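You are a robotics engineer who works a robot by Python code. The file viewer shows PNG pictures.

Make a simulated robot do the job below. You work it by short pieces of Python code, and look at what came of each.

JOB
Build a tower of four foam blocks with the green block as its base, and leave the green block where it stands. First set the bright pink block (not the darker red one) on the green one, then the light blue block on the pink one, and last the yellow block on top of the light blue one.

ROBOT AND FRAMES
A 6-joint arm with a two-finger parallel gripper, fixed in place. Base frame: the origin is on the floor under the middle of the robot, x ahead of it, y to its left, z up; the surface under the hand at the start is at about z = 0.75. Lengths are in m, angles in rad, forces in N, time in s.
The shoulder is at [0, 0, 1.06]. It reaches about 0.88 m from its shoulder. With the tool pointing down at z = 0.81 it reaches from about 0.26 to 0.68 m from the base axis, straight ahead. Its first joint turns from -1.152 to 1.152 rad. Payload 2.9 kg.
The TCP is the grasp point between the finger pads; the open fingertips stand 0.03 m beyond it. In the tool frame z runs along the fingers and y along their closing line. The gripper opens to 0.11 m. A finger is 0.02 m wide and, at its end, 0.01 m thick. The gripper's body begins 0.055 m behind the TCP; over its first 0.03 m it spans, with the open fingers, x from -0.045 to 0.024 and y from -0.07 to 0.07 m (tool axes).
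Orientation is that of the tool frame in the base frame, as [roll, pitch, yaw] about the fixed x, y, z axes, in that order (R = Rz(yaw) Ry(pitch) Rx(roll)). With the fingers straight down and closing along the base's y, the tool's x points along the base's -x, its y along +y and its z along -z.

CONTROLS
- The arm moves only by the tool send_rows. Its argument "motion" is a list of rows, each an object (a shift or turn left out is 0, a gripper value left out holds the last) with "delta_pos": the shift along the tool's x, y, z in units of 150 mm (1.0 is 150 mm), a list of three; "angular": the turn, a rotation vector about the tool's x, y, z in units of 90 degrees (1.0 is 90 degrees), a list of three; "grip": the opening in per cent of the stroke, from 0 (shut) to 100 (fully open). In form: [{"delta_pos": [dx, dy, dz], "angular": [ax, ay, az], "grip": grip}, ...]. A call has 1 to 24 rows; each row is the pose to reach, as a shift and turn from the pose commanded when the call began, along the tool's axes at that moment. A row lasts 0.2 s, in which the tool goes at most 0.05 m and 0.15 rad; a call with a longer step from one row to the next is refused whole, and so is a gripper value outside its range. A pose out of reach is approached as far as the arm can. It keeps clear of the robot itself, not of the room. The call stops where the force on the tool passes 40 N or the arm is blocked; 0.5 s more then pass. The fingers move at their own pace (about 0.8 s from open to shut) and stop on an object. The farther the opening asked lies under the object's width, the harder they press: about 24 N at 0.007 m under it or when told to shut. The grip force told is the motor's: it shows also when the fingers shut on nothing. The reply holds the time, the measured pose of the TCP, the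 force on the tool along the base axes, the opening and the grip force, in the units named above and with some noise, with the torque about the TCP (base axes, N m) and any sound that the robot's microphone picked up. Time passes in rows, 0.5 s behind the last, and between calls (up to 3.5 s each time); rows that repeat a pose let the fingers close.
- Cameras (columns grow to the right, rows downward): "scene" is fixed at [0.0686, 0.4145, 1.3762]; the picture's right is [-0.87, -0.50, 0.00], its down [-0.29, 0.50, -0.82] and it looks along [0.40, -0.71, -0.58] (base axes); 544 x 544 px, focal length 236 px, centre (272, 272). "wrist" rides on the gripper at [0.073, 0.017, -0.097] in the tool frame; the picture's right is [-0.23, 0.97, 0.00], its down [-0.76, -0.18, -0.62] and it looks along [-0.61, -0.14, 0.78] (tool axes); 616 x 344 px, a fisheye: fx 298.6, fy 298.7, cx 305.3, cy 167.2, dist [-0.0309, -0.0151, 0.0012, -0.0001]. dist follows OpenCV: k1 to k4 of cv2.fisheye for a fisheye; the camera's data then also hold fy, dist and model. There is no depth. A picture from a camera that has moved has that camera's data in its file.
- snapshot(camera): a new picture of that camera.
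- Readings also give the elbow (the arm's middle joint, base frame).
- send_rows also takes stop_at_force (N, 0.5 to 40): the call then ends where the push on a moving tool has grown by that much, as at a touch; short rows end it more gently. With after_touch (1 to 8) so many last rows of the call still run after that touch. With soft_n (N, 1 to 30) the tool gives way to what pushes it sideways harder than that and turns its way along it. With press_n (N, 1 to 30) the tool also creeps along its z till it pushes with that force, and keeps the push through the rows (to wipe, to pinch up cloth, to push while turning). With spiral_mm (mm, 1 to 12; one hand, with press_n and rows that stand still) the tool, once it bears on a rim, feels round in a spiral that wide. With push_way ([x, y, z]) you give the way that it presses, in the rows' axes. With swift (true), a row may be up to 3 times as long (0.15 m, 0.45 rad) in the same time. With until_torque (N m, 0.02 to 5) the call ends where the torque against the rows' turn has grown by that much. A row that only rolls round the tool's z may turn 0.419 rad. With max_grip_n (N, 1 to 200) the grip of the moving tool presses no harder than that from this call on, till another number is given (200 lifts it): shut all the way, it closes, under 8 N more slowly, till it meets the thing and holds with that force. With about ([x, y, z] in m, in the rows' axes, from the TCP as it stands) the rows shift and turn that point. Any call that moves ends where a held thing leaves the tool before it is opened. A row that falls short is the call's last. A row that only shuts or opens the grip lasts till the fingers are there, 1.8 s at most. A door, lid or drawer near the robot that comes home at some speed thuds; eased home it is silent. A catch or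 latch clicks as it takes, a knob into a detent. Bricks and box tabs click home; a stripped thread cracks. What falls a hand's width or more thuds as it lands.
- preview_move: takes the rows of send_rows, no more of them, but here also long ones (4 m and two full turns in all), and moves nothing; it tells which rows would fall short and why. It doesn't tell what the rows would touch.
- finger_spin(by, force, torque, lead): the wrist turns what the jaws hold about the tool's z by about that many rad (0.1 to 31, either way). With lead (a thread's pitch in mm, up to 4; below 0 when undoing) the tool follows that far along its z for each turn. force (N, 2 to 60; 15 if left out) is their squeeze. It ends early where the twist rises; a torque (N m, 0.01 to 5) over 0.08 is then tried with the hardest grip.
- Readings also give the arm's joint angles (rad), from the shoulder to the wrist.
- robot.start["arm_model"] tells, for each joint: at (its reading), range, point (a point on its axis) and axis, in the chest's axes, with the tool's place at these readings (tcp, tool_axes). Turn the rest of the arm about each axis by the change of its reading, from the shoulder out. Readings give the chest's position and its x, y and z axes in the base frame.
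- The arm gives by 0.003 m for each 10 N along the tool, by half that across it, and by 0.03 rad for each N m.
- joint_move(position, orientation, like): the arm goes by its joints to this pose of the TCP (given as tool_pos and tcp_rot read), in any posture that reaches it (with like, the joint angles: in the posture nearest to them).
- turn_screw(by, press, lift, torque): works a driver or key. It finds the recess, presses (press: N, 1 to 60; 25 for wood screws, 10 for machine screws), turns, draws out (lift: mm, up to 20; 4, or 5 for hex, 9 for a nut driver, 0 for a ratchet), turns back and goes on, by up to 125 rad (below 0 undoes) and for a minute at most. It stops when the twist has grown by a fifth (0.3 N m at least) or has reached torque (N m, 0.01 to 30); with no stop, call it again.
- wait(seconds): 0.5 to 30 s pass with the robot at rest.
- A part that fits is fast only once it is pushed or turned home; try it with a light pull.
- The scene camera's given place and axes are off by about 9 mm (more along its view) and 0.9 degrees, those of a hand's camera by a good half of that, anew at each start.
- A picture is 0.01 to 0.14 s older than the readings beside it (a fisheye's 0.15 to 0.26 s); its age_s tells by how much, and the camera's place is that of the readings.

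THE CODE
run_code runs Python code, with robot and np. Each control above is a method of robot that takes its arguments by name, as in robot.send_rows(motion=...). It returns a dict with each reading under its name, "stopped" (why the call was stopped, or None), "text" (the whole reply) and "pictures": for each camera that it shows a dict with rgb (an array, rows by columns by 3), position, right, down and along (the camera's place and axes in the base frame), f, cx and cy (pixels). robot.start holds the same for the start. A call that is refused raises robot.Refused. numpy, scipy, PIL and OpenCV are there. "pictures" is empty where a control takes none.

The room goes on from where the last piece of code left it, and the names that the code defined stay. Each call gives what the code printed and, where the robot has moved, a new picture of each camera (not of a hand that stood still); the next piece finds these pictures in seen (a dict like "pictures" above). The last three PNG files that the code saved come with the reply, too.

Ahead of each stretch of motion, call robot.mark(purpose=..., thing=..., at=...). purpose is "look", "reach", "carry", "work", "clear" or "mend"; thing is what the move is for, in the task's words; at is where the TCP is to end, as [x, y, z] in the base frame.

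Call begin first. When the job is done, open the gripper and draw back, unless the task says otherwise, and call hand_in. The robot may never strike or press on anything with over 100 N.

Request:
begin()

```text
The code runs in /workdir/runs/start0.
clock: 0.0
tool_pos: [0.2191, -0.2763, 0.9944]
tcp_rot: [-3.141, -0.001, -3.141]
contact_force: [0.1, -0.3, -0.6]
torque: [0.0, 0.01, 0.0]
width: 0.1101
gripper_force: 0.1
joint angles: [0.899, 0.258, 0.0, 2.149, 0.0, 0.735, -0.901]
elbow: [0.074, -0.0952, 1.4108]
chest position: [0.0004, -0.0004, 1.0598]
chest axes: [[1.0, 0.0002, 0.0], [-0.0002, 1.0, 0.0], [0.0, 0.0, 1.0]]
at 0 s; pictures: scene, wrist
```

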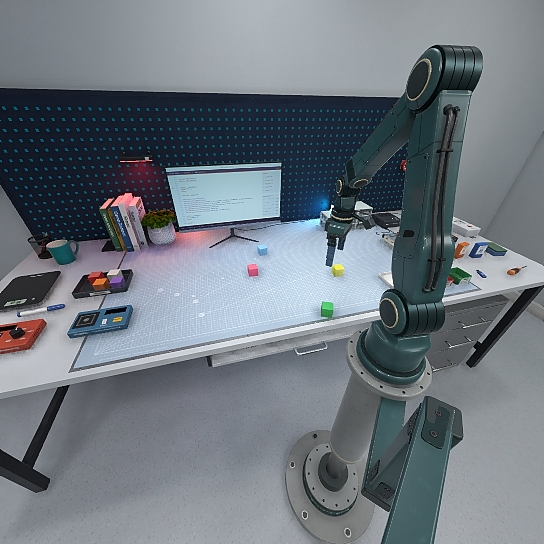

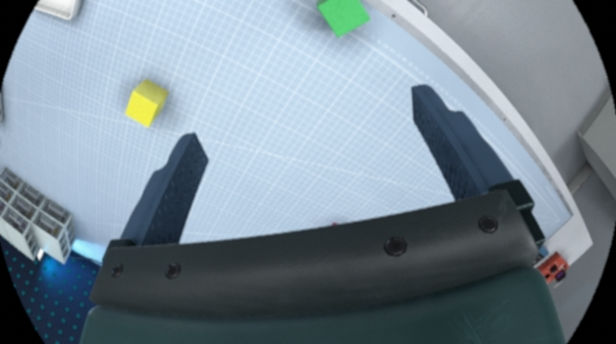

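```python
import numpy as np, cv2
from PIL import Image
print(robot.start.keys())
print({k:v for k,v in robot.start.items() if k not in('pictures',)})
P=robot.start['pictures']
for c in P: print(c,{k:v for k,v in P[c].items() if k!='rgb'})
im=Image.fromarray(P['scene']['rgb'])
im.crop((220,210,380,340)).resize((1280,1040),Image.BICUBIC).save('a.png')
im.resize((1360,1360),Image.BICUBIC).save('b.png')
Image.fromarray(P['wrist']['rgb']).resize((1540,860),Image.BICUBIC).save('c.png')
```

```text
dict_keys(['stopped', 'text', 'clock', 'tool_pos', 'tcp_rot', 'contact_force', 'torque', 'width', 'gripper_force', 'joint angles', 'elbow', 'chest position', 'chest axes', 'pictures', 'arm_model'])
{'stopped': None, 'text': 'clock: 0.0\ntool_pos: [0.2191, -0.2763, 0.9944]\ntcp_rot: [-3.141, -0.001, -3.141]\ncontact_force: [0.1, -0.3, -0.6]\ntorque: [0.0, 0.01, 0.0]\nwidth: 0.1101\ngripper_force: 0.1\njoint angles: [0.899, 0.258, 0.0, 2.149, 0.0, 0.735, -0.901]\nelbow: [0.074, -0.0952, 1.4108]\nchest position: [0.0004, -0.0004, 1.0598]\nchest axes: [[1.0, 0.0002, 0.0], [-0.0002, 1.0, 0.0], [0.0, 0.0, 1.0]]', 'clock': 0.0, 'tool_pos': [0.2191, -0.2763, 0.9944], 'tcp_rot': [-3.141, -0.001, -3.141], 'contact_force': [0.1, -0.3, -0.6], 'torque': [0.0, 0.01, 0.0], 'width': 0.1101, 'gripper_force': 0.1, 'joint angles': [0.899, 0.258, 0.0, 2.149, 0.0, 0.735, -0.901], 'elbow': [0.074, -0.0952, 1.4108], 'chest position': [0.0004, -0.0004, 1.0598], 'chest axes': [[1.0, 0.0002, 0.0], [-0.0002, 1.0, 0.0], [0.0, 0.0, 1.0]], 'arm_model': {'at': [0.89954, 0.25813, 0.0, 2.1492, 0.0, 0.73443, -0.89972], 'range': [[-1.11701, 1.11701], [-1.46608, 2.05949], [0.0, 0.0], [0.03491, 2.56563], [-1.46608, 1.46608], [-2.00713, 2.00713], [-3.00197, 3.00197]], 'point': [[0.0, 0.0, -0.119], [0.0, 0.0, 0.0], [0.0175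, -0.022, 0.1065], [0.0758, -0.0954, 0.3476], [0.1943, -0.2447, 0.1799], [0.2196, -0.2765, 0.1349], [0.2196, -0.2765, 0.0689]], 'axis': [[0.0, 0.0, -1.0], [0.7831, 0.622, 0.0], [0.0, 0.0, 0.0], [0.7831, 0.622, 0.0], [-0.4616, 0.5812, -0.6701], [0.7831, 0.6219, 0.0], [0.0, 0.0, -1.0]], 'slides': [False, False, False, False, False, False, False], 'tcp': [0.2196, -0.2765, -0.0661], 'tool_axes': [[-1.0, -0.0001, 0.0], [-0.0001, 1.0, 0.0], [0.0, 0.0, -1.0]]}}
scene {'position': array([0.0686, 0.4145, 1.3762]), 'right': array([-0.8686, -0.4955,  0.    ]), 'down': array([-0.2856,  0.5007, -0.8172]), 'along': array([ 0.4049, -0.7098, -0.5764]), 'f': 236.5, 'cx': 272.0, 'cy': 272.0, 'age_s': 0.028}
wrist {'position': array([ 0.1465, -0.2591,  1.0914]), 'right': array([2.266e-01, 9.740e-01, 3.000e-04]), 'down': array([ 0.7615, -0.1773,  0.6234]), 'along': array([ 0.6072, -0.141 , -0.7819]), 'f': 298.6, 'cx': 305.3, 'cy': 167.2, 'fy': 298.7, 'dist': array([-0.0309, -0.0151,  0.0012, -0.0001]), 'model': 'fisheye', 'age_s': 0.167}
at 0 s; pictures: a.png, b.png, c.png
```

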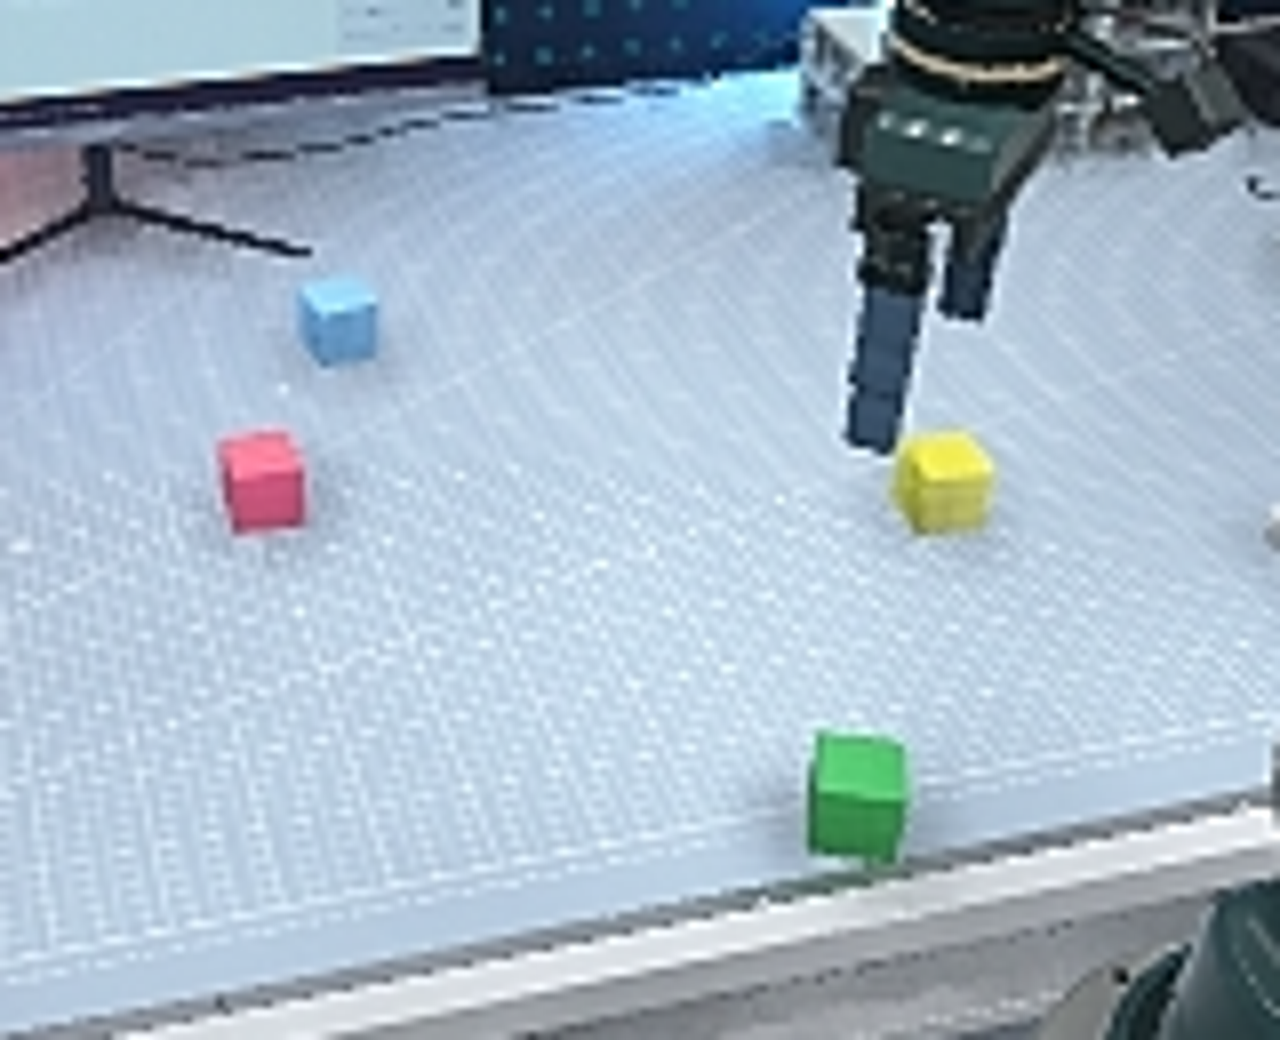

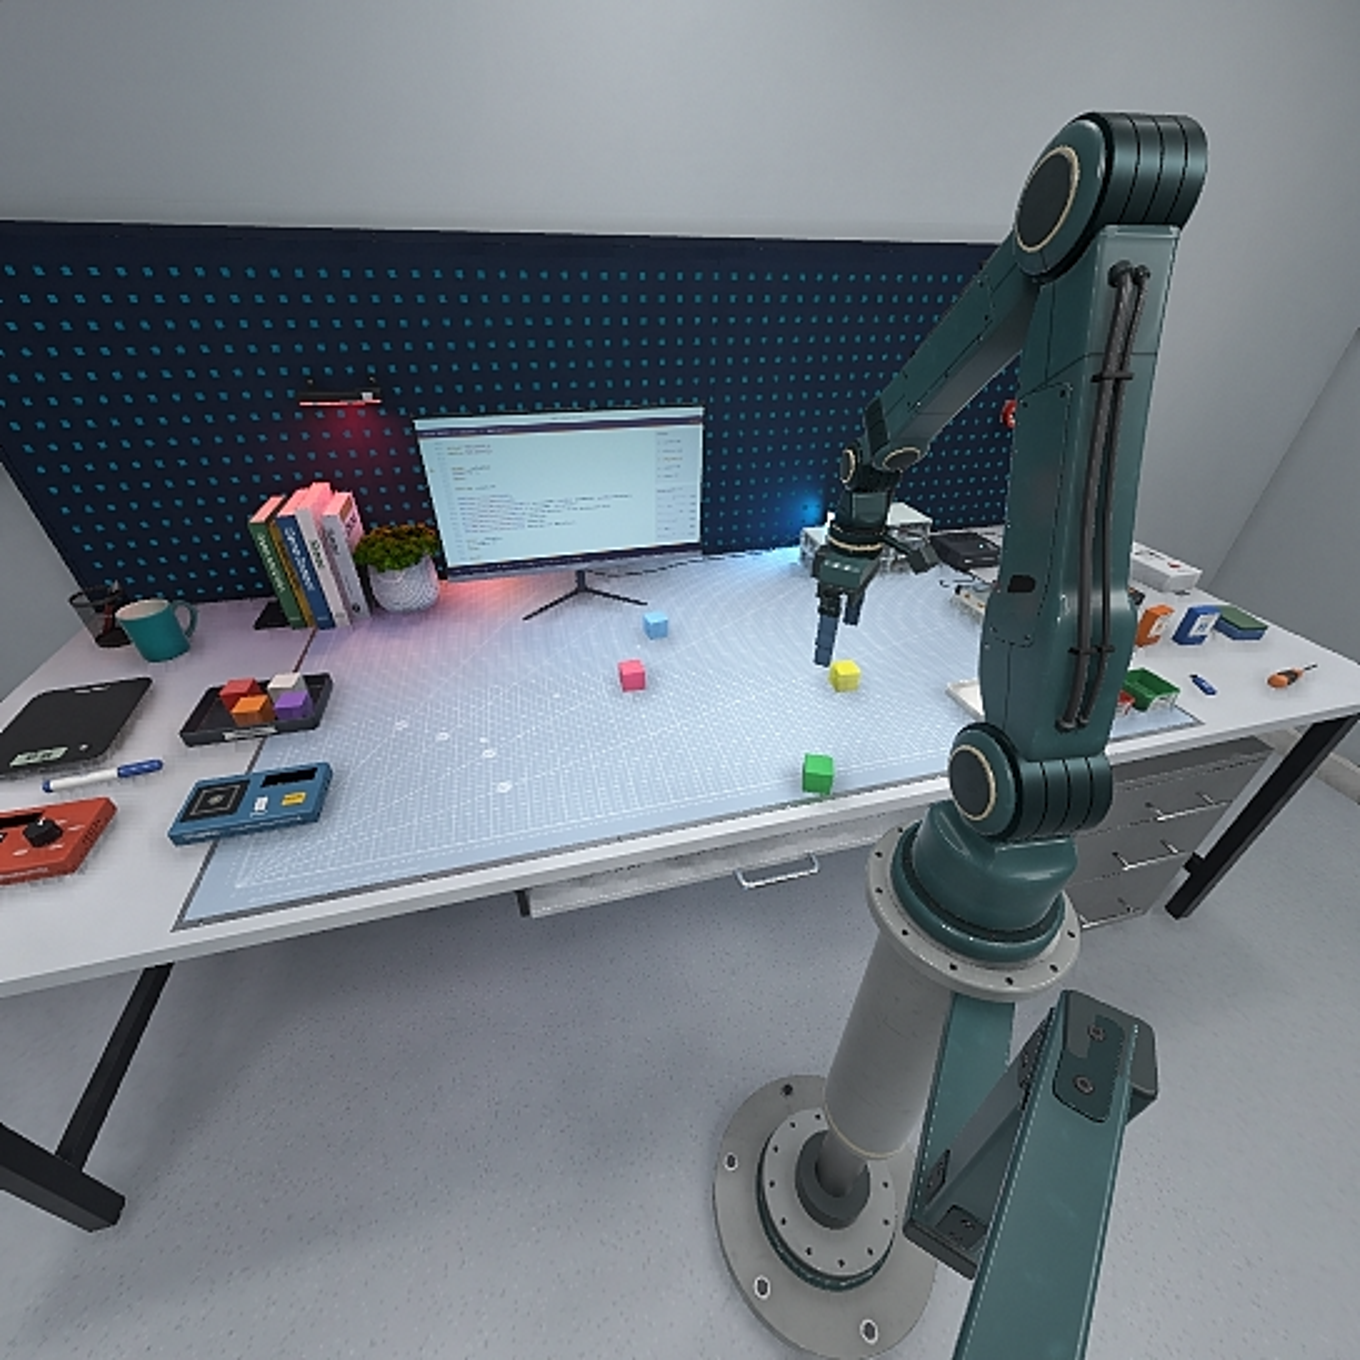

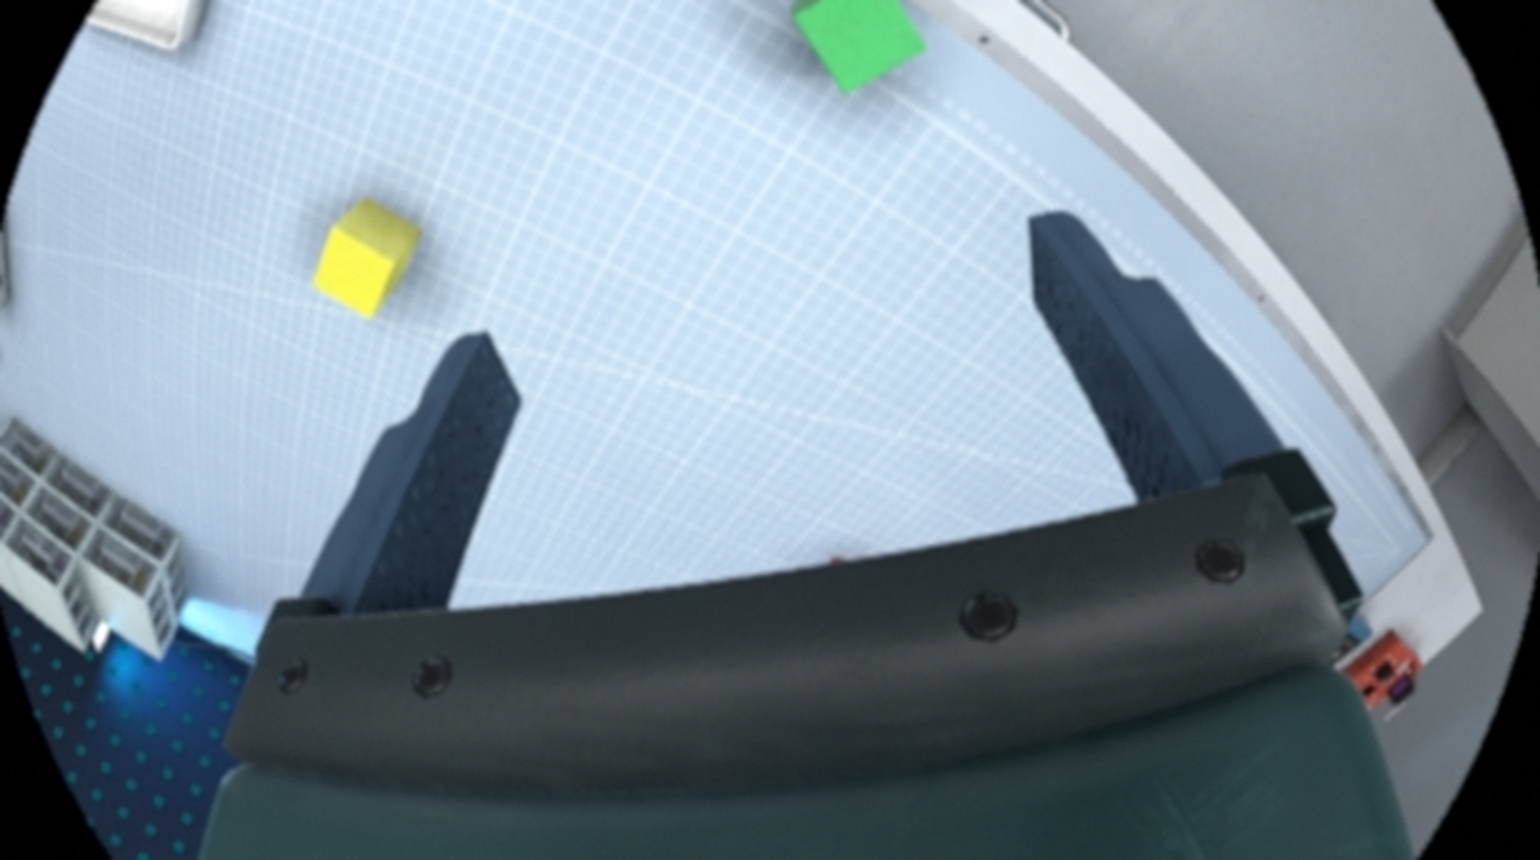

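```python
from scipy.spatial.transform import Rotation as Rot
from scipy.optimize import least_squares
def camR(c): return np.array([c['right'],c['down'],c['along']])
def proj(c,X):
    X=np.atleast_2d(X); q=(X-c['position'])@camR(c).T
    if c.get('model')=='fisheye':
        r=np.hypot(q[:,0],q[:,1]); th=np.arctan2(r,q[:,2]); k=c['dist']
        td=th*(1+k[0]*th**2+k[1]*th**4+k[2]*th**6+k[3]*th**8)
        return np.c_[c['cx']+c['f']*td*q[:,0]/r, c['cy']+c['fy']*td*q[:,1]/r]
    return np.c_[c['cx']+c['f']*q[:,0]/q[:,2], c['cy']+c['f']*q[:,1]/q[:,2]]
def ray(c,u,v):
    x=(u-c['cx'])/c['f']; y=(v-c['cy'])/c.get('fy',c['f'])
    if c.get('model')=='fisheye':
        td=np.hypot(x,y); th=td;k=c['dist']
        for i in range(30): th=td/(1+k[0]*th**2+k[1]*th**4+k[2]*th**6+k[3]*th**8)
        d=np.array([np.sin(th)*x/td,np.sin(th)*y/td,np.cos(th)])
    else: d=np.array([x,y,1.])
    d=d@camR(c); return d/np.linalg.norm(d)
def hit(c,u,v,z):
    d=ray(c,u,v); return c['position']+d*(z-c['position'][2])/d[2]
S0=P['scene'];W0=P['wrist']
def tri(obs):
    A=np.zeros((3,3));b=np.zeros(3)
    for c,u,v in obs:
        d=ray(c,u,v);M=np.eye(3)-np.outer(d,d);A+=M;b+=M@c['position']
    X=np.linalg.solve(A,b)
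    return X,[np.round(proj(c,X)[0]-[u,v],1) for c,u,v in obs]
sc=lambda x,y:(220+x/8-.5,210+y/8-.5)
wc=lambda x,y:(x/2.5-.5,y/2.5-.5)
for n,p in dict(g=(860,758),y=(946,453),p=(260,450),b=(338,293)).items():
    print(n,hit(S0,*sc(*p),0.79))
print('y',tri([(S0,*sc(946,453)),(W0,*wc(352,271))]))
print('g',tri([(S0,*sc(860,758)),(W0,*wc(862,33))]))
for p in [(333,228),(390,256),(371,318),(314,286)]: print('Y',hit(W0,*wc(*p),0.79))
for p in [(798,21),(847,94),(926,48)]: print('G',hit(W0,*wc(*p),0.79))
for p in [(367,197),(422,230)]: print('Yb',hit(W0,*wc(*p),0.75))
im.crop((60,250,150,310)).resize((1080,720),Image.BICUBIC).save('a.png')
```

```text
g [ 0.20832823 -0.2304353   0.79      ]
y [ 0.24834238 -0.49204291  0.79      ]
p [ 0.58199918 -0.3051742   0.79      ]
b [ 0.63891171 -0.47998827  0.79      ]
y (array([ 0.24632207, -0.49946751,  0.7840699 ]), [array([0.7, 0.4]), array([0.7, 2.6])])
g (array([ 0.20384788, -0.23113818,  0.78876742]), [array([1.2, 0.6]), array([1.2, 4.3])])
Y [ 0.21531292 -0.49288197  0.79      ]
Y [ 0.24023163 -0.46801129  0.79      ]
Y [ 0.26888617 -0.49699509  0.79      ]
Y [ 0.24066191 -0.52225467  0.79      ]
G [ 0.18902904 -0.25541282  0.79      ]
G [ 0.22368853 -0.24256742  0.79      ]
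G [ 0.20946136 -0.2070042   0.79      ]
Yb [ 0.21552438 -0.49317275  0.75      ]
Yb [ 0.24472734 -0.46914128  0.75      ]
at 0 s; pictures: a.png
```

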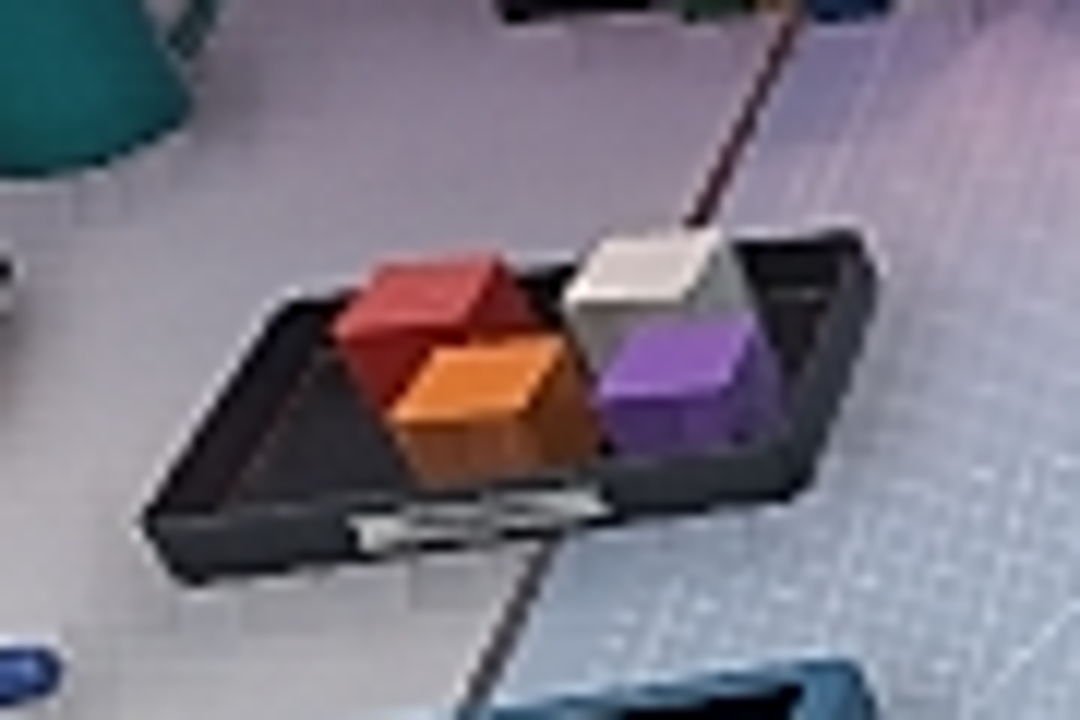

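```python
from scipy.ndimage import gaussian_filter
def rays(c,U,V):
    x=(U-c['cx'])/c['f']; y=(V-c['cy'])/c.get('fy',c['f'])
    if c.get('model')=='fisheye':
        td=np.hypot(x,y)+1e-12; th=td.copy();k=c['dist']
        for i in range(20): th=td/(1+k[0]*th**2+k[1]*th**4+k[2]*th**6+k[3]*th**8)
        d=np.stack([np.sin(th)*x/td,np.sin(th)*y/td,np.cos(th)],-1)
    else:
        d=np.stack([x,y,np.ones_like(x)],-1); d/=np.linalg.norm(d,axis=-1,keepdims=True)
    return d
FACES=[]
for a in range(3):
    for s in(1,-1):
        b,cc=(a+1)%3,(a+2)%3
        vs=[]
        for (p,q) in[(1,1),(-1,1),(-1,-1),(1,-1)]:
            v=np.zeros(3);v[a]=s;v[b]=p;v[cc]=q;vs.append(v)
        n=np.zeros(3);n[a]=s
        FACES.append((n,np.array(vs)))
from scipy.special import ndtr
def facemasks(c,D,ctr,Rm,size,sig):
    # D rays in camera frame
    out=[]; Rc=camR(c)
    for n,vs in FACES:
        V=(vs*size/2)@Rm.T+ctr-c['position']; m=V.mean(0)
        if (Rm@n)@m>=0: out.append(np.zeros(D.shape[:-1])); continue
        V=V@Rc.T; m=Rc@m; e=[]
        for i in range(4):
            nn=np.cross(V[i],V[(i+1)%4]); nn/=np.linalg.norm(nn)
            if nn@m<0: nn=-nn
            e.append(np.clip(.5+(D@nn)/sig,0,1))
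        out.append(np.clip(e[0]+e[2]-1,0,1)*np.clip(e[1]+e[3]-1,0,1))
    return out
class Patch:
    def __init__(s,c,box,blur,valid=None,ss=3):
        s.c=c; x0,y0,x1,y1=box; H,Wd=c['rgb'].shape[:2]
        x0=max(x0,0);y0=max(y0,0);x1=min(x1,Wd);y1=min(y1,H); s.box=(x0,y0,x1,y1)
        s.img=c['rgb'][y0:y1,x0:x1].astype(float); s.ss=ss; s.blur=blur
        U,V=np.meshgrid(x0-.5+(np.arange((x1-x0)*ss)+.5)/ss,y0-.5+(np.arange((y1-y0)*ss)+.5)/ss)
        s.D=rays(c,U,V); h,w=s.img.shape[:2]
        s.valid=np.ones((h,w),bool) if valid is None else valid[y0:y1,x0:x1]
        s.X,s.Y=np.meshgrid(np.linspace(-1,1,w),np.linspace(-1,1,h))
    def res(s,ctr,Rm,size,c=None,ret=False):
        c=c or s.c; h,w=s.img.shape[:2]
        ms=facemasks(c,s.D,ctr,Rm,size,1/c['f']/s.ss)
        ms=[gaussian_filter(m.reshape(h,s.ss,w,s.ss).mean((1,3)),s.blur,mode='nearest') for m in ms]
        bg=1-sum(ms)
        A=np.stack(ms+[bg,bg*s.X,bg*s.Y],-1)
        Av=A[s.valid]; co=np.linalg.solve(Av.T@Av+1e-6*np.eye(9),Av.T@s.img[s.valid])
        if ret: return A@co
        return (Av@co-s.img[s.valid]).ravel()
Rz=lambda a:Rot.from_euler('z',a).as_matrix()
snaps=[robot.snapshot(camera='scene') for i in range(4)]
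print(snaps[0].keys())
S0m=dict(S0); S0m['rgb']=np.mean([s['pictures']['scene']['rgb'] for s in snaps]+[S0['rgb']],0)
init=dict(g=(0.208,-0.23),y=(0.248,-0.492),p=(0.582,-0.305),b=(0.639,-0.48))
vis=[];SF={}
for n,(x,y) in init.items():
    u,v=proj(S0,[x,y,0.77])[0].round().astype(int)
    pa=Patch(S0m,(u-11,v-11,u+12,v+12),0.4)
    best=None
    for y0 in np.radians([-75,-50,-25,0]):
        r=least_squares(lambda p:pa.res(np.array([p[0],p[1],0.75+p[3]/2]),Rz(p[2]),p[3]),[x,y,y0,0.04],x_scale=[.002,.002,.1,.002],diff_step=None)
        if best is None or r.cost<best.cost: best=r
    p=best.x; SF[n]=p; print(n,p.round(4),np.degrees(p[2])%90-90,'r',np.hypot(*p[:2]),'az',np.degrees(np.arctan2(p[1],p[0])))
    vis.append(np.vstack([pa.img,pa.res(np.array([p[0],p[1],0.75+p[3]/2]),Rz(p[2]),p[3],ret=True)]))
Image.fromarray(np.clip(np.hstack(vis),0,255).astype(np.uint8)).resize((23*4*14,46*14),Image.NEAREST).save('a.png')
```

```text
dict_keys(['stopped', 'text', 'taken', 'pictures'])
g [ 0.2061 -0.2271 -1.2238  0.039 ] -70.12052829334615 r 0.3066772222903788 az -47.76550680751196
y [ 0.2462 -0.4907 -0.923   0.0396] -52.88346809362769 r 0.5489931639030284 az -63.35175436026222
p [ 0.5796 -0.3029 -0.7817  0.0398] -44.78939299329478 r 0.6539529207886196 az -27.589994849689685
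b [ 0.6371 -0.4777 -0.6692  0.04  ] -38.34480920940686 r 0.7962746662267619 az -36.860836710685206
at 0 s; pictures: a.png
```

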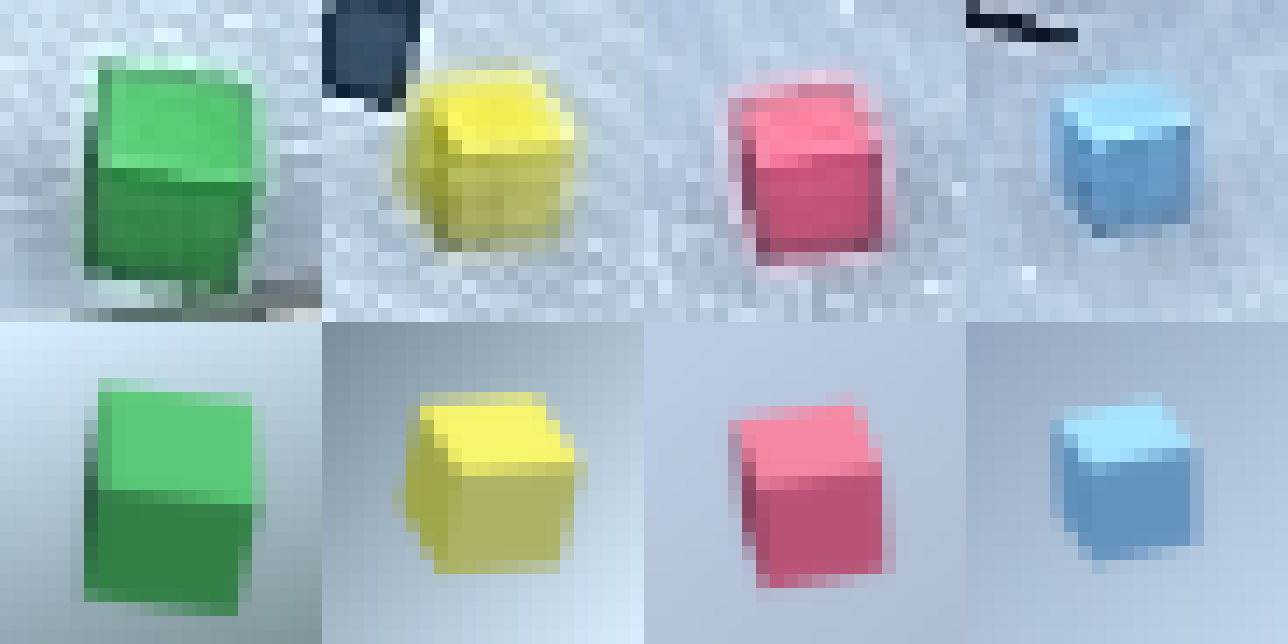

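```python
AM=robot.start['arm_model']; q0=np.array(AM['at']); RNG=np.array(AM['range']); CH=np.array([0,0,1.06])
def fk(q):
    R=np.eye(3);t=np.zeros(3)
    for i in range(7):
        ax=np.array(AM['axis'][i])
        if not ax.any(): continue
        ax=ax/np.linalg.norm(ax); p=np.array(AM['point'][i])
        Ri=Rot.from_rotvec(ax*(q[i]-q0[i])).as_matrix()
        t=t+R@(p-Ri@p); R=R@Ri
    return R@np.array(AM['tcp'])+t+CH, R@np.array(AM['tool_axes']).T
IDX=[0,1,3,4,5,6]
def ik(p,R,qs):
    def f(x):
        q=np.zeros(7);q[IDX]=x;pp,RR=fk(q)
        return np.r_[pp-p,0.2*Rot.from_matrix(RR@R.T).as_rotvec()]
    r=least_squares(f,np.clip(np.array(qs)[IDX],RNG[IDX,0]+1e-4,RNG[IDX,1]-1e-4),bounds=(RNG[IDX,0],RNG[IDX,1]))
    q=np.zeros(7);q[IDX]=r.x;return q,np.linalg.norm(r.fun)
RD=np.diag([-1.,1,-1])
def ori(h,t=0,s=0): # heading, outward tilt, side tilt (deg)
    return Rz(np.radians(h))@Rot.from_euler('y',-t,degrees=True).as_matrix()@Rot.from_euler('x',s,degrees=True).as_matrix()@RD
print('pink',ik([.58,-.303,.787],ori(-45),q0))
print('green',ik([.204,-.231,.827],ori(-70),q0),ik([.204,-.231,.95],ori(-70),q0))
print('yellow',ik([.243,-.497,.787],ori(-47),q0))
for t in(30,35,38,40,42,45,50):
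    R=ori(-38,t); c=np.array([.637,-.478,.77]); 
    back=(0.03*np.cos(np.radians(t))+0.01*np.sin(np.radians(t))+0.005-0.02)/np.cos(np.radians(t))
    q,e=ik(c-back*R[:,2],R,q0);print(t,round(back,4),q.round(2),round(e,4))
for h in(-70,20,110,-160):
    R=ori(h,42);q,e=ik(np.array([.204,-.231,.85])-0.019*R[:,2],R,q0);print(h,q.round(2),round(e,4))
def pose(r): return np.array(r['tool_pos']),Rot.from_euler('xyz',r['tcp_rot']).as_matrix()
p,R=pose(robot.start)
pts=np.array([[.01,-.055,.03],[-.01,-.055,.03],[.01,.055,.03],[-.01,.055,.03]])
print((proj(W0,pts@R.T+p)+.5)*2.5)
print((proj(S0,np.vstack([pts,[.073,.017,-.097]])@R.T+p)+.5-[220,210])*8)
print('foot',hit(S0,*sc(310,252),.75),hit(S0,*sc(100,205),.77))
Image.fromarray(S0m['rgb'].astype(np.uint8)).crop((310,160,400,280)).resize((900,1200),Image.BICUBIC).save('a.png')
```

```text
pink (array([4.81377040e-01, 1.35516159e+00, 0.00000000e+00, 7.07868343e-01,
       5.59399569e-05, 1.07872996e+00, 3.03896417e-01]), np.float64(3.661150964509618e-08))
green (array([ 8.47336983e-01,  6.46239615e-01,  0.00000000e+00,  2.38359041e+00,
       -4.59443851e-05,  1.11929973e-01,  3.74333311e-01]), np.float64(2.0273993883669003e-10)) (array([ 8.47331585e-01,  2.67783531e-01,  0.00000000e+00,  2.34502061e+00,
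       -1.85054023e-05,  5.28955866e-01,  3.74329876e-01]), np.float64(6.691623257442651e-10))
yellow (array([ 1.11599732e+00,  1.06114011e+00,  0.00000000e+00,  1.40425041e+00,
        2.71857895e-06,  6.76369478e-01, -2.95774143e-01]), np.float64(1.6403768983802655e-06))
30 0.0185 [0.64 1.64 0.   0.17 0.02 0.78 0.01] 0.009
35 0.0187 [0.64 1.57 0.   0.36 0.02 0.6  0.01] 0.0
38 0.0188 [0.64 1.5  0.   0.54 0.02 0.44 0.01] 0.0
40 0.0188 [0.64 1.47 0.   0.61 0.02 0.36 0.01] 0.0
42 0.0188 [0.64 1.46 0.   0.67 0.02 0.28 0.01] 0.0
45 0.0188 [0.64 1.44 0.   0.74 0.02 0.18 0.02] 0.0
50 0.0186 [0.64 1.42 0.   0.83 0.02 0.01 0.02] 0.0
-70 [ 0.35  0.7   0.    2.57  0.61 -0.36  1.08] 0.0548
20 [ 1.12  0.6   0.    2.48 -0.46 -0.02 -1.44] 0.0711
110 [ 1.01  0.84  0.    1.87 -0.33  1.13 -2.68] 0.0
-160 [0.39 0.79 0.   2.1  0.65 0.73 2.08] 0.0
[[ 495.2793002   329.78968539]
 [ 531.64428988  403.68054762]
 [1031.05578886  218.91971123]
 [1035.31260837  306.69954425]]
[[ 988.59102167  322.94726905]
 [ 943.52124341  311.72871311]
 [ 909.95316181  444.36143247]
 [ 861.06010491  430.67568994]
 [1168.24292354  143.84481954]]
foot [ 0.72622866 -0.58177576  0.75      ] [ 0.87375653 -0.53610125  0.77      ]
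at 0 s; pictures: a.png
```

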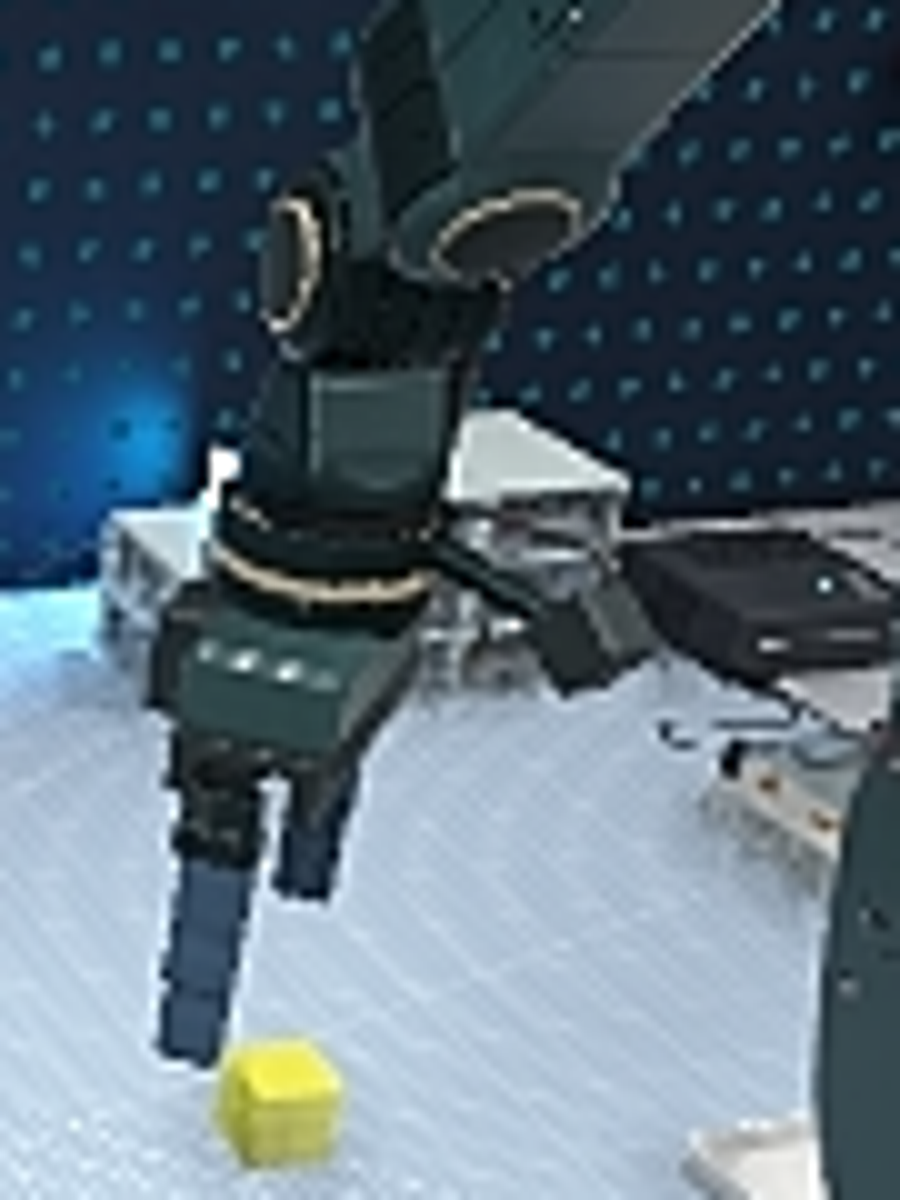

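```python
from scipy.spatial.transform import Slerp
from scipy.interpolate import BSpline
cmd=dict(p=np.array(AM['tcp'])+CH,R=RD.copy(),g=100.)
LOG=[('start',robot.start,P)]
def curve(ctrl,N=400):
    ctrl=np.array(ctrl,float);n=len(ctrl);k=min(2,n-1) if n!=4 else 3
    t=np.r_[[0]*k,np.linspace(0,1,n-k+1),[1]*k]
    X=BSpline(t,ctrl,k)(np.linspace(0,1,N)); s=np.r_[0,np.cumsum(np.linalg.norm(np.diff(X,axis=0),axis=1))]
    return X,s
ss_=lambda u,a,b:(lambda x:x*x*(3-2*x))(np.clip((u-a)/(b-a),0,1))
def plan(ctrl,R1,n,g1=None,rw=(0,1),gw=(0,1),Rf=None):
    X,s=curve([cmd['p']]+list(ctrl)); sl=Slerp([0,1],Rot.from_matrix([cmd['R'],R1])); out=[]
    g1=cmd['g'] if g1 is None else g1
    for i in range(1,n+1):
        u=i/n; e=ss_(u,0,1)
        p=np.array([np.interp(e*s[-1],s,X[:,j]) for j in range(3)])
        w=ss_(u,*rw)
        out.append((p,Rf(u) if Rf else sl(w).as_matrix(),cmd['g']+(g1-cmd['g'])*np.clip((u-gw[0])/(gw[1]-gw[0]),0,1)))
    return out
def torows(path):
    return [dict(delta_pos=(cmd['R'].T@(p-cmd['p'])/.15).tolist(),angular=(Rot.from_matrix(cmd['R'].T@R).as_rotvec()/(np.pi/2)).tolist(),grip=float(g)) for p,R,g in path]
def check(path,q=None,verbose=False):
    q=np.array(LOG[-1][1]['joint angles']) if q is None else q
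    pp,RR=cmd['p'],cmd['R'];m=np.zeros(4)
    for p,R,g in path:
        q2,e=ik(p,R,q)
        v=[np.linalg.norm(p-pp),Rot.from_matrix(RR.T@R).magnitude(),np.abs(q2-q).max(),e]
        if verbose: print(p.round(3),q2.round(2),np.round(v,3),round(g))
        m=np.maximum(m,v);q=q2;pp,RR=p,R
    print('max step,rot,dq,err',m.round(4)); print(robot.preview_move(motion=torows(path))['text'])
def go(path,name,**kw):
    r=robot.send_rows(motion=torows(path),**kw)
    if r['stopped']:
        cmd['p'],cmd['R']=pose(r)
    else: cmd['p'],cmd['R']=path[-1][0].copy(),path[-1][1].copy()
    cmd['g']=path[-1][2]
    LOG.append((name,r,r['pictures'])); print(r['text']); print('cmd',cmd['p'].round(4)); return r
tgt=np.array([0.577,-0.305,0.875])
path=plan([[0.50,-0.30,0.97],tgt],ori(-45),14,g1=75,gw=(.3,.7))
check(path)
robot.mark(purpose='reach',thing='bright pink block',at=[0.577,-0.305,0.787])
r=go(path,'over_pink')
```

```text
max step,rot,dq,err [0.0411 0.0836 0.1566 0.    ]
every row is in reach
clock: 3.2
tool_pos: [0.5761, -0.305, 0.8737]
tcp_rot: [-3.137, 0.002, 2.358]
contact_force: [-0.2, -0.2, -0.1]
torque: [0.0, 0.03, 0.02]
width: 0.0831
gripper_force: 0.1
joint angles: [0.483, 1.192, 0.0, 0.775, 0.012, 1.175, 0.29]
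elbow: [0.3123, -0.1628, 1.1672]
joints allow a turn about the tool's z of: [2.618, -3.316]
chest position: [0.0004, -0.0004, 1.0598]
chest axes: [[1.0, 0.0, 0.0], [0.0, 1.0, 0.0], [0.0, 0.0, 1.0]]
cmd [ 0.577 -0.305  0.875]
at 3 s; pictures: scene, wrist
```

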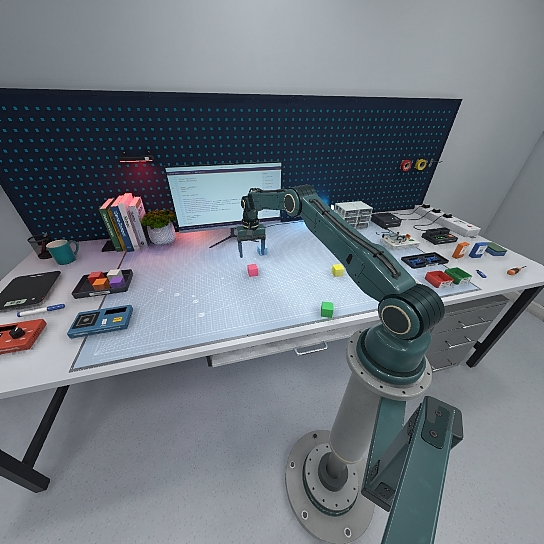

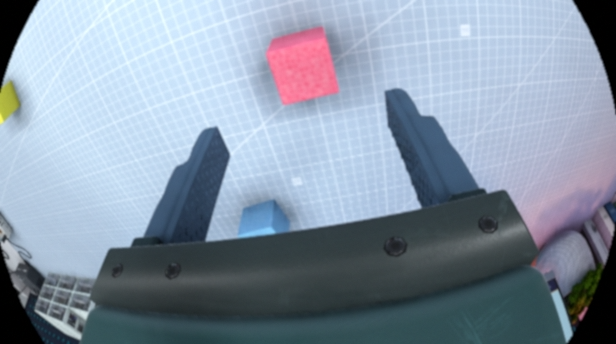

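```python
W1=seen['wrist'];S1=seen['scene']
print({k:v for k,v in W1.items() if k!='rgb'})
def bodymask():
    m=np.ones((344,616),np.uint8)
    cv2.fillPoly(m,[np.array([[60,344],[90,290],[105,244],[185,239],[260,231],[335,221],[420,205],[510,186],[545,260],[580,344]])],0)
    return m.astype(bool)
BM=bodymask()
def cubebox(c,ctr,Rm,size,pad=8):
    V=np.vstack([v for n,v in FACES])*size/2@Rm.T+ctr; uv=proj(c,V)
    return tuple(np.r_[uv.min(0)-pad,uv.max(0)+pad+1].astype(int))
def draw(c,cubes,k=3,fn='a.png',crop=None):
    I=cv2.resize(np.asarray(c['rgb']).astype(np.uint8),None,fx=k,fy=k,interpolation=cv2.INTER_CUBIC)
    for ctr,Rm,size in cubes:
        for n,vs in FACES:
            V=vs*size/2@Rm.T+ctr
            if (Rm@n)@(V.mean(0)-c['position'])>=0: continue
            pts=np.vstack([np.linspace(V[i],V[(i+1)%4],8) for i in range(4)])
            cv2.polylines(I,[(((proj(c,pts)+.5)*k-.5)*16).round().astype(np.int32)],True,(0,0,0),1,cv2.LINE_AA,4)
    if crop: I=I[crop[1]*k:crop[3]*k,crop[0]*k:crop[2]*k]
    Image.fromarray(I).save(fn)
def fit1(c,x,y,yaw,z0=0.75,size=0.04,valid=None,blur=1.0,pad=10):
    p=np.array([x,y,np.radians(yaw),size])
    for it in range(2):
        pa=Patch(c,cubebox(c,np.array([p[0],p[1],z0+p[3]/2]),Rz(p[2]),p[3],pad if it==0 else 5),blur,valid,ss=2)
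        p=least_squares(lambda p:pa.res(np.array([p[0],p[1],z0+p[3]/2]),Rz(p[2]),p[3]),p,x_scale=[.002,.002,.1,.002]).x
    print(p.round(4),np.degrees(p[2]).round(1)); return (np.array([p[0],p[1],z0+p[3]/2]),Rz(p[2]),p[3])
a=hit(W1,305,70,.79);print(a)
cp=fit1(W1,a[0],a[1],-45)
a=hit(W1,261,218,.77);print(a)
cb=fit1(W1,a[0]+.016,a[1]-.012,-38,valid=BM)
cy=fit1(W0,.241,-.495,-47); cg=fit1(W0,.199,-.231,-70)
draw(W1,[cp,cb,cy]); draw(W0,[cp,cg,cy],fn='b.png')
```

```text
{'position': array([ 0.5364, -0.2409,  0.9698]), 'right': array([ 0.8487,  0.5289, -0.0036]), 'down': array([ 0.4145, -0.6608,  0.6256]), 'along': array([ 0.3285, -0.5324, -0.7801]), 'f': 298.6, 'cx': 305.3, 'cy': 167.2, 'fy': 298.7, 'dist': array([-0.0309, -0.0151,  0.0012, -0.0001]), 'model': 'fisheye', 'age_s': 0.178}
[ 0.57033767 -0.29693774  0.79      ]
[ 0.5703 -0.2991 -0.7529  0.039 ] -43.1
[ 0.61738374 -0.45729666  0.77      ]
[ 0.6255 -0.464  -0.5786  0.0373] -33.1
[ 0.2421 -0.4942 -0.8589  0.0401] -49.2
[ 0.199  -0.2323 -1.2039  0.0398] -69.0
at 3 s; pictures: a.png, b.png
```

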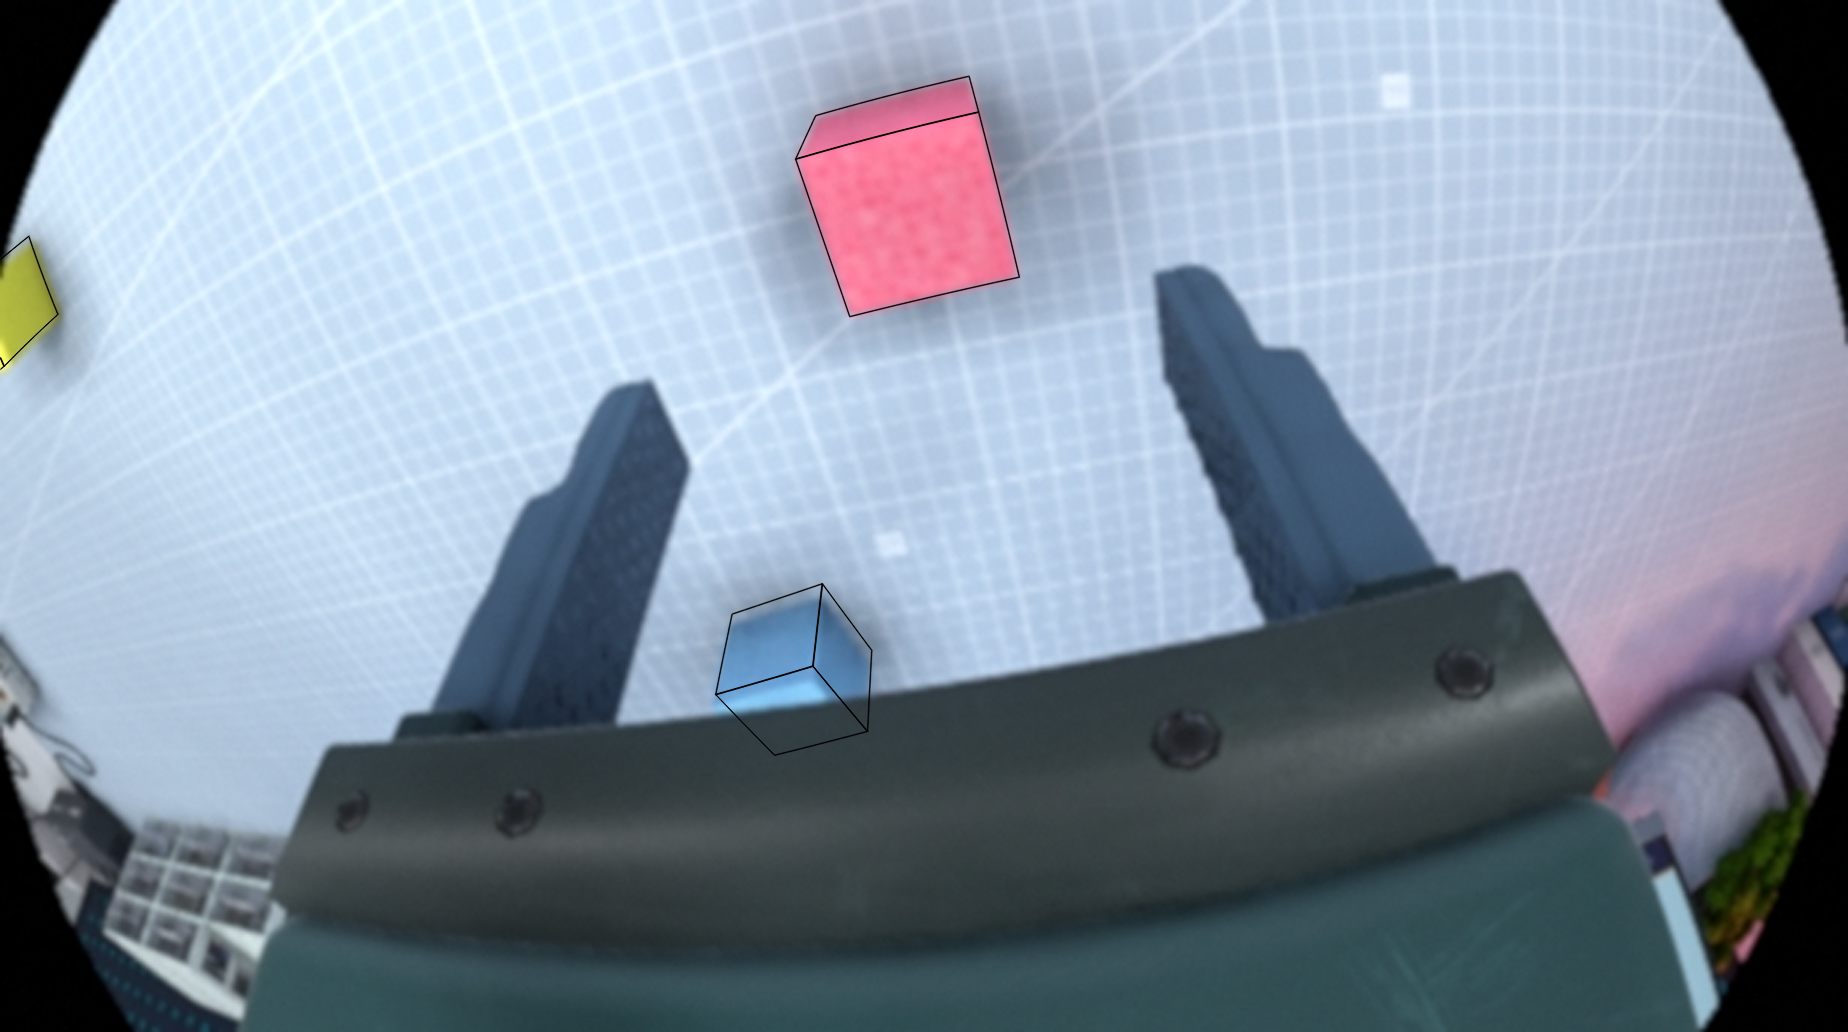

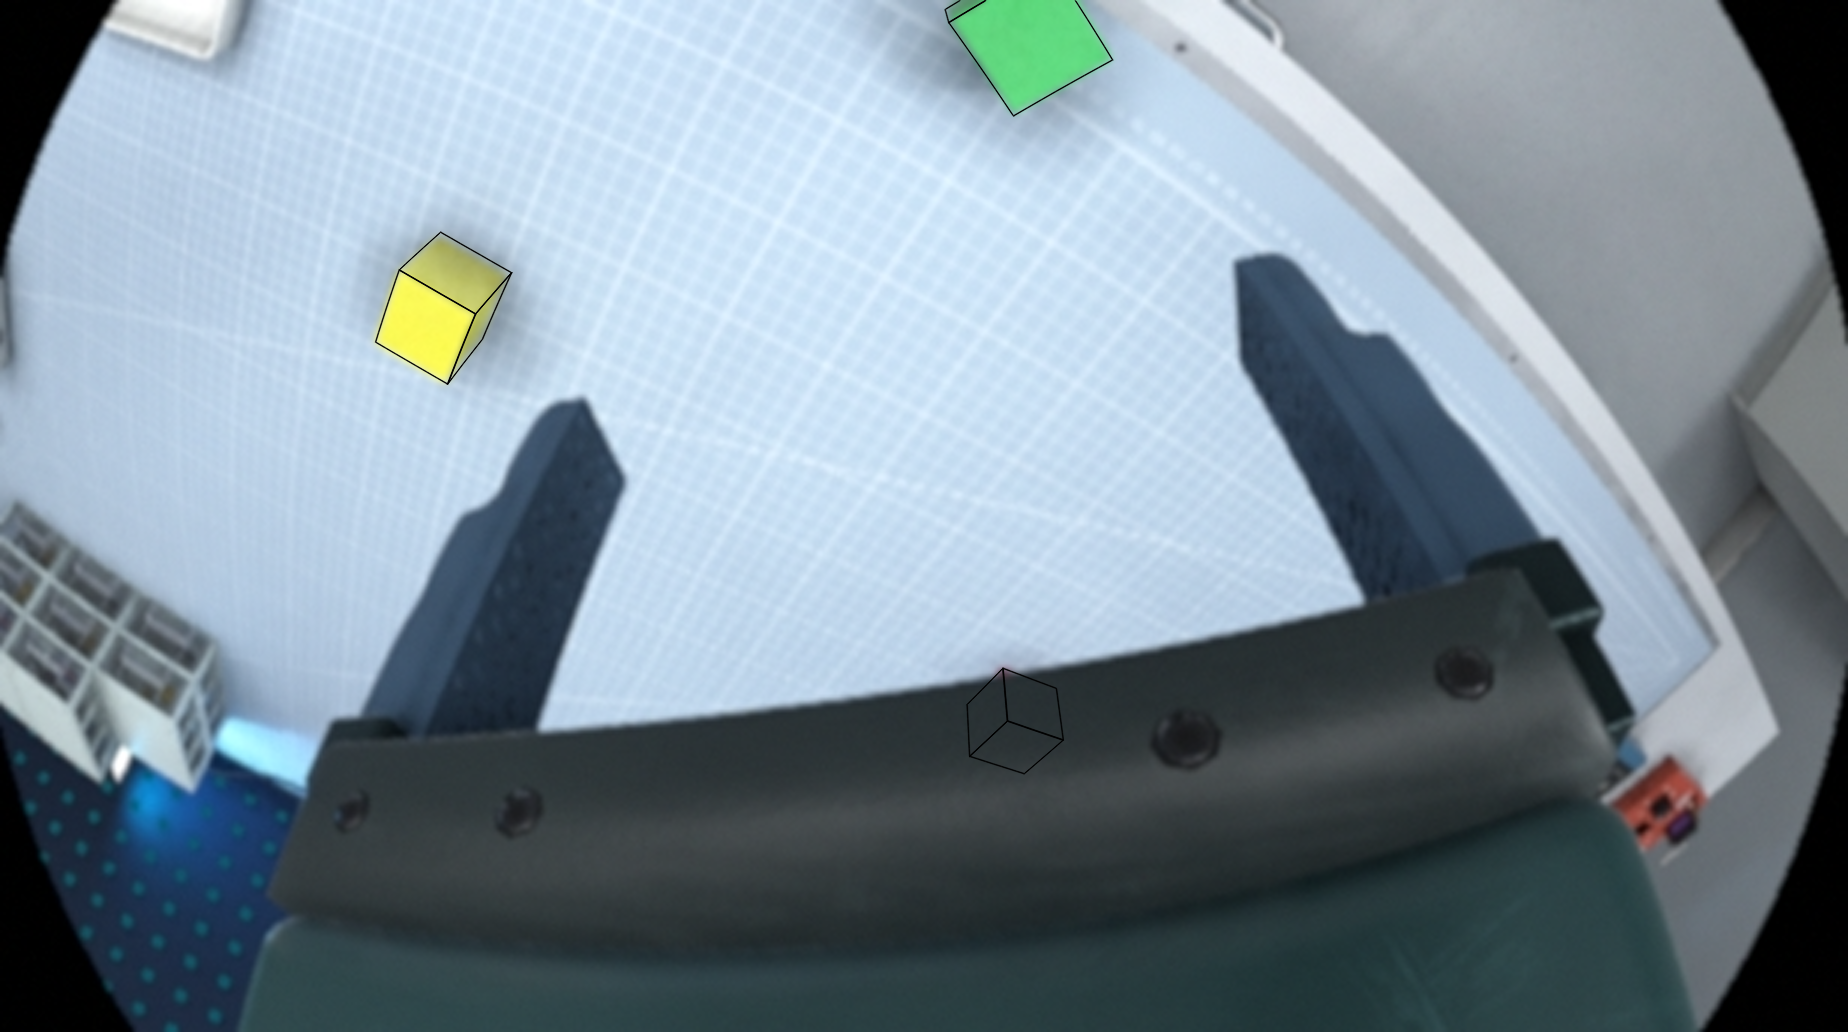

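```python
tgt=np.array([0.5715,-0.2995,0.788])
path=plan([tgt+[0,0,.045],tgt],ori(-43.3),7,g1=62,gw=(.3,1))
path+=[(tgt,ori(-43.3),0.)]
check(path)
robot.mark(purpose='reach',thing='bright pink block',at=tgt.tolist())
r=go(path,'grip_pink',max_grip_n=12)
```

```text
max step,rot,dq,err [0.0186 0.0063 0.0355 0.    ]
every row is in reach
clock: 6.7
tool_pos: [0.5705, -0.2992, 0.7877]
tcp_rot: [-3.14, -0.004, 2.384]
contact_force: [0.5, -0.2, -1.0]
torque: [-0.01, 0.01, 0.0]
width: 0.0396
gripper_force: 11.8
joint angles: [0.482, 1.311, 0.0, 0.803, 0.0, 1.031, 0.274]
elbow: [0.3215, -0.1681, 1.1275]
joints allow a turn about the tool's z of: [2.618, -3.142]
chest position: [0.0004, -0.0004, 1.0598]
chest axes: [[1.0, 0.0, 0.0], [0.0, 1.0, 0.0], [0.0, 0.0, 1.0]]
cmd [ 0.5715 -0.2995  0.788 ]
at 7 s; pictures: scene, wrist
```

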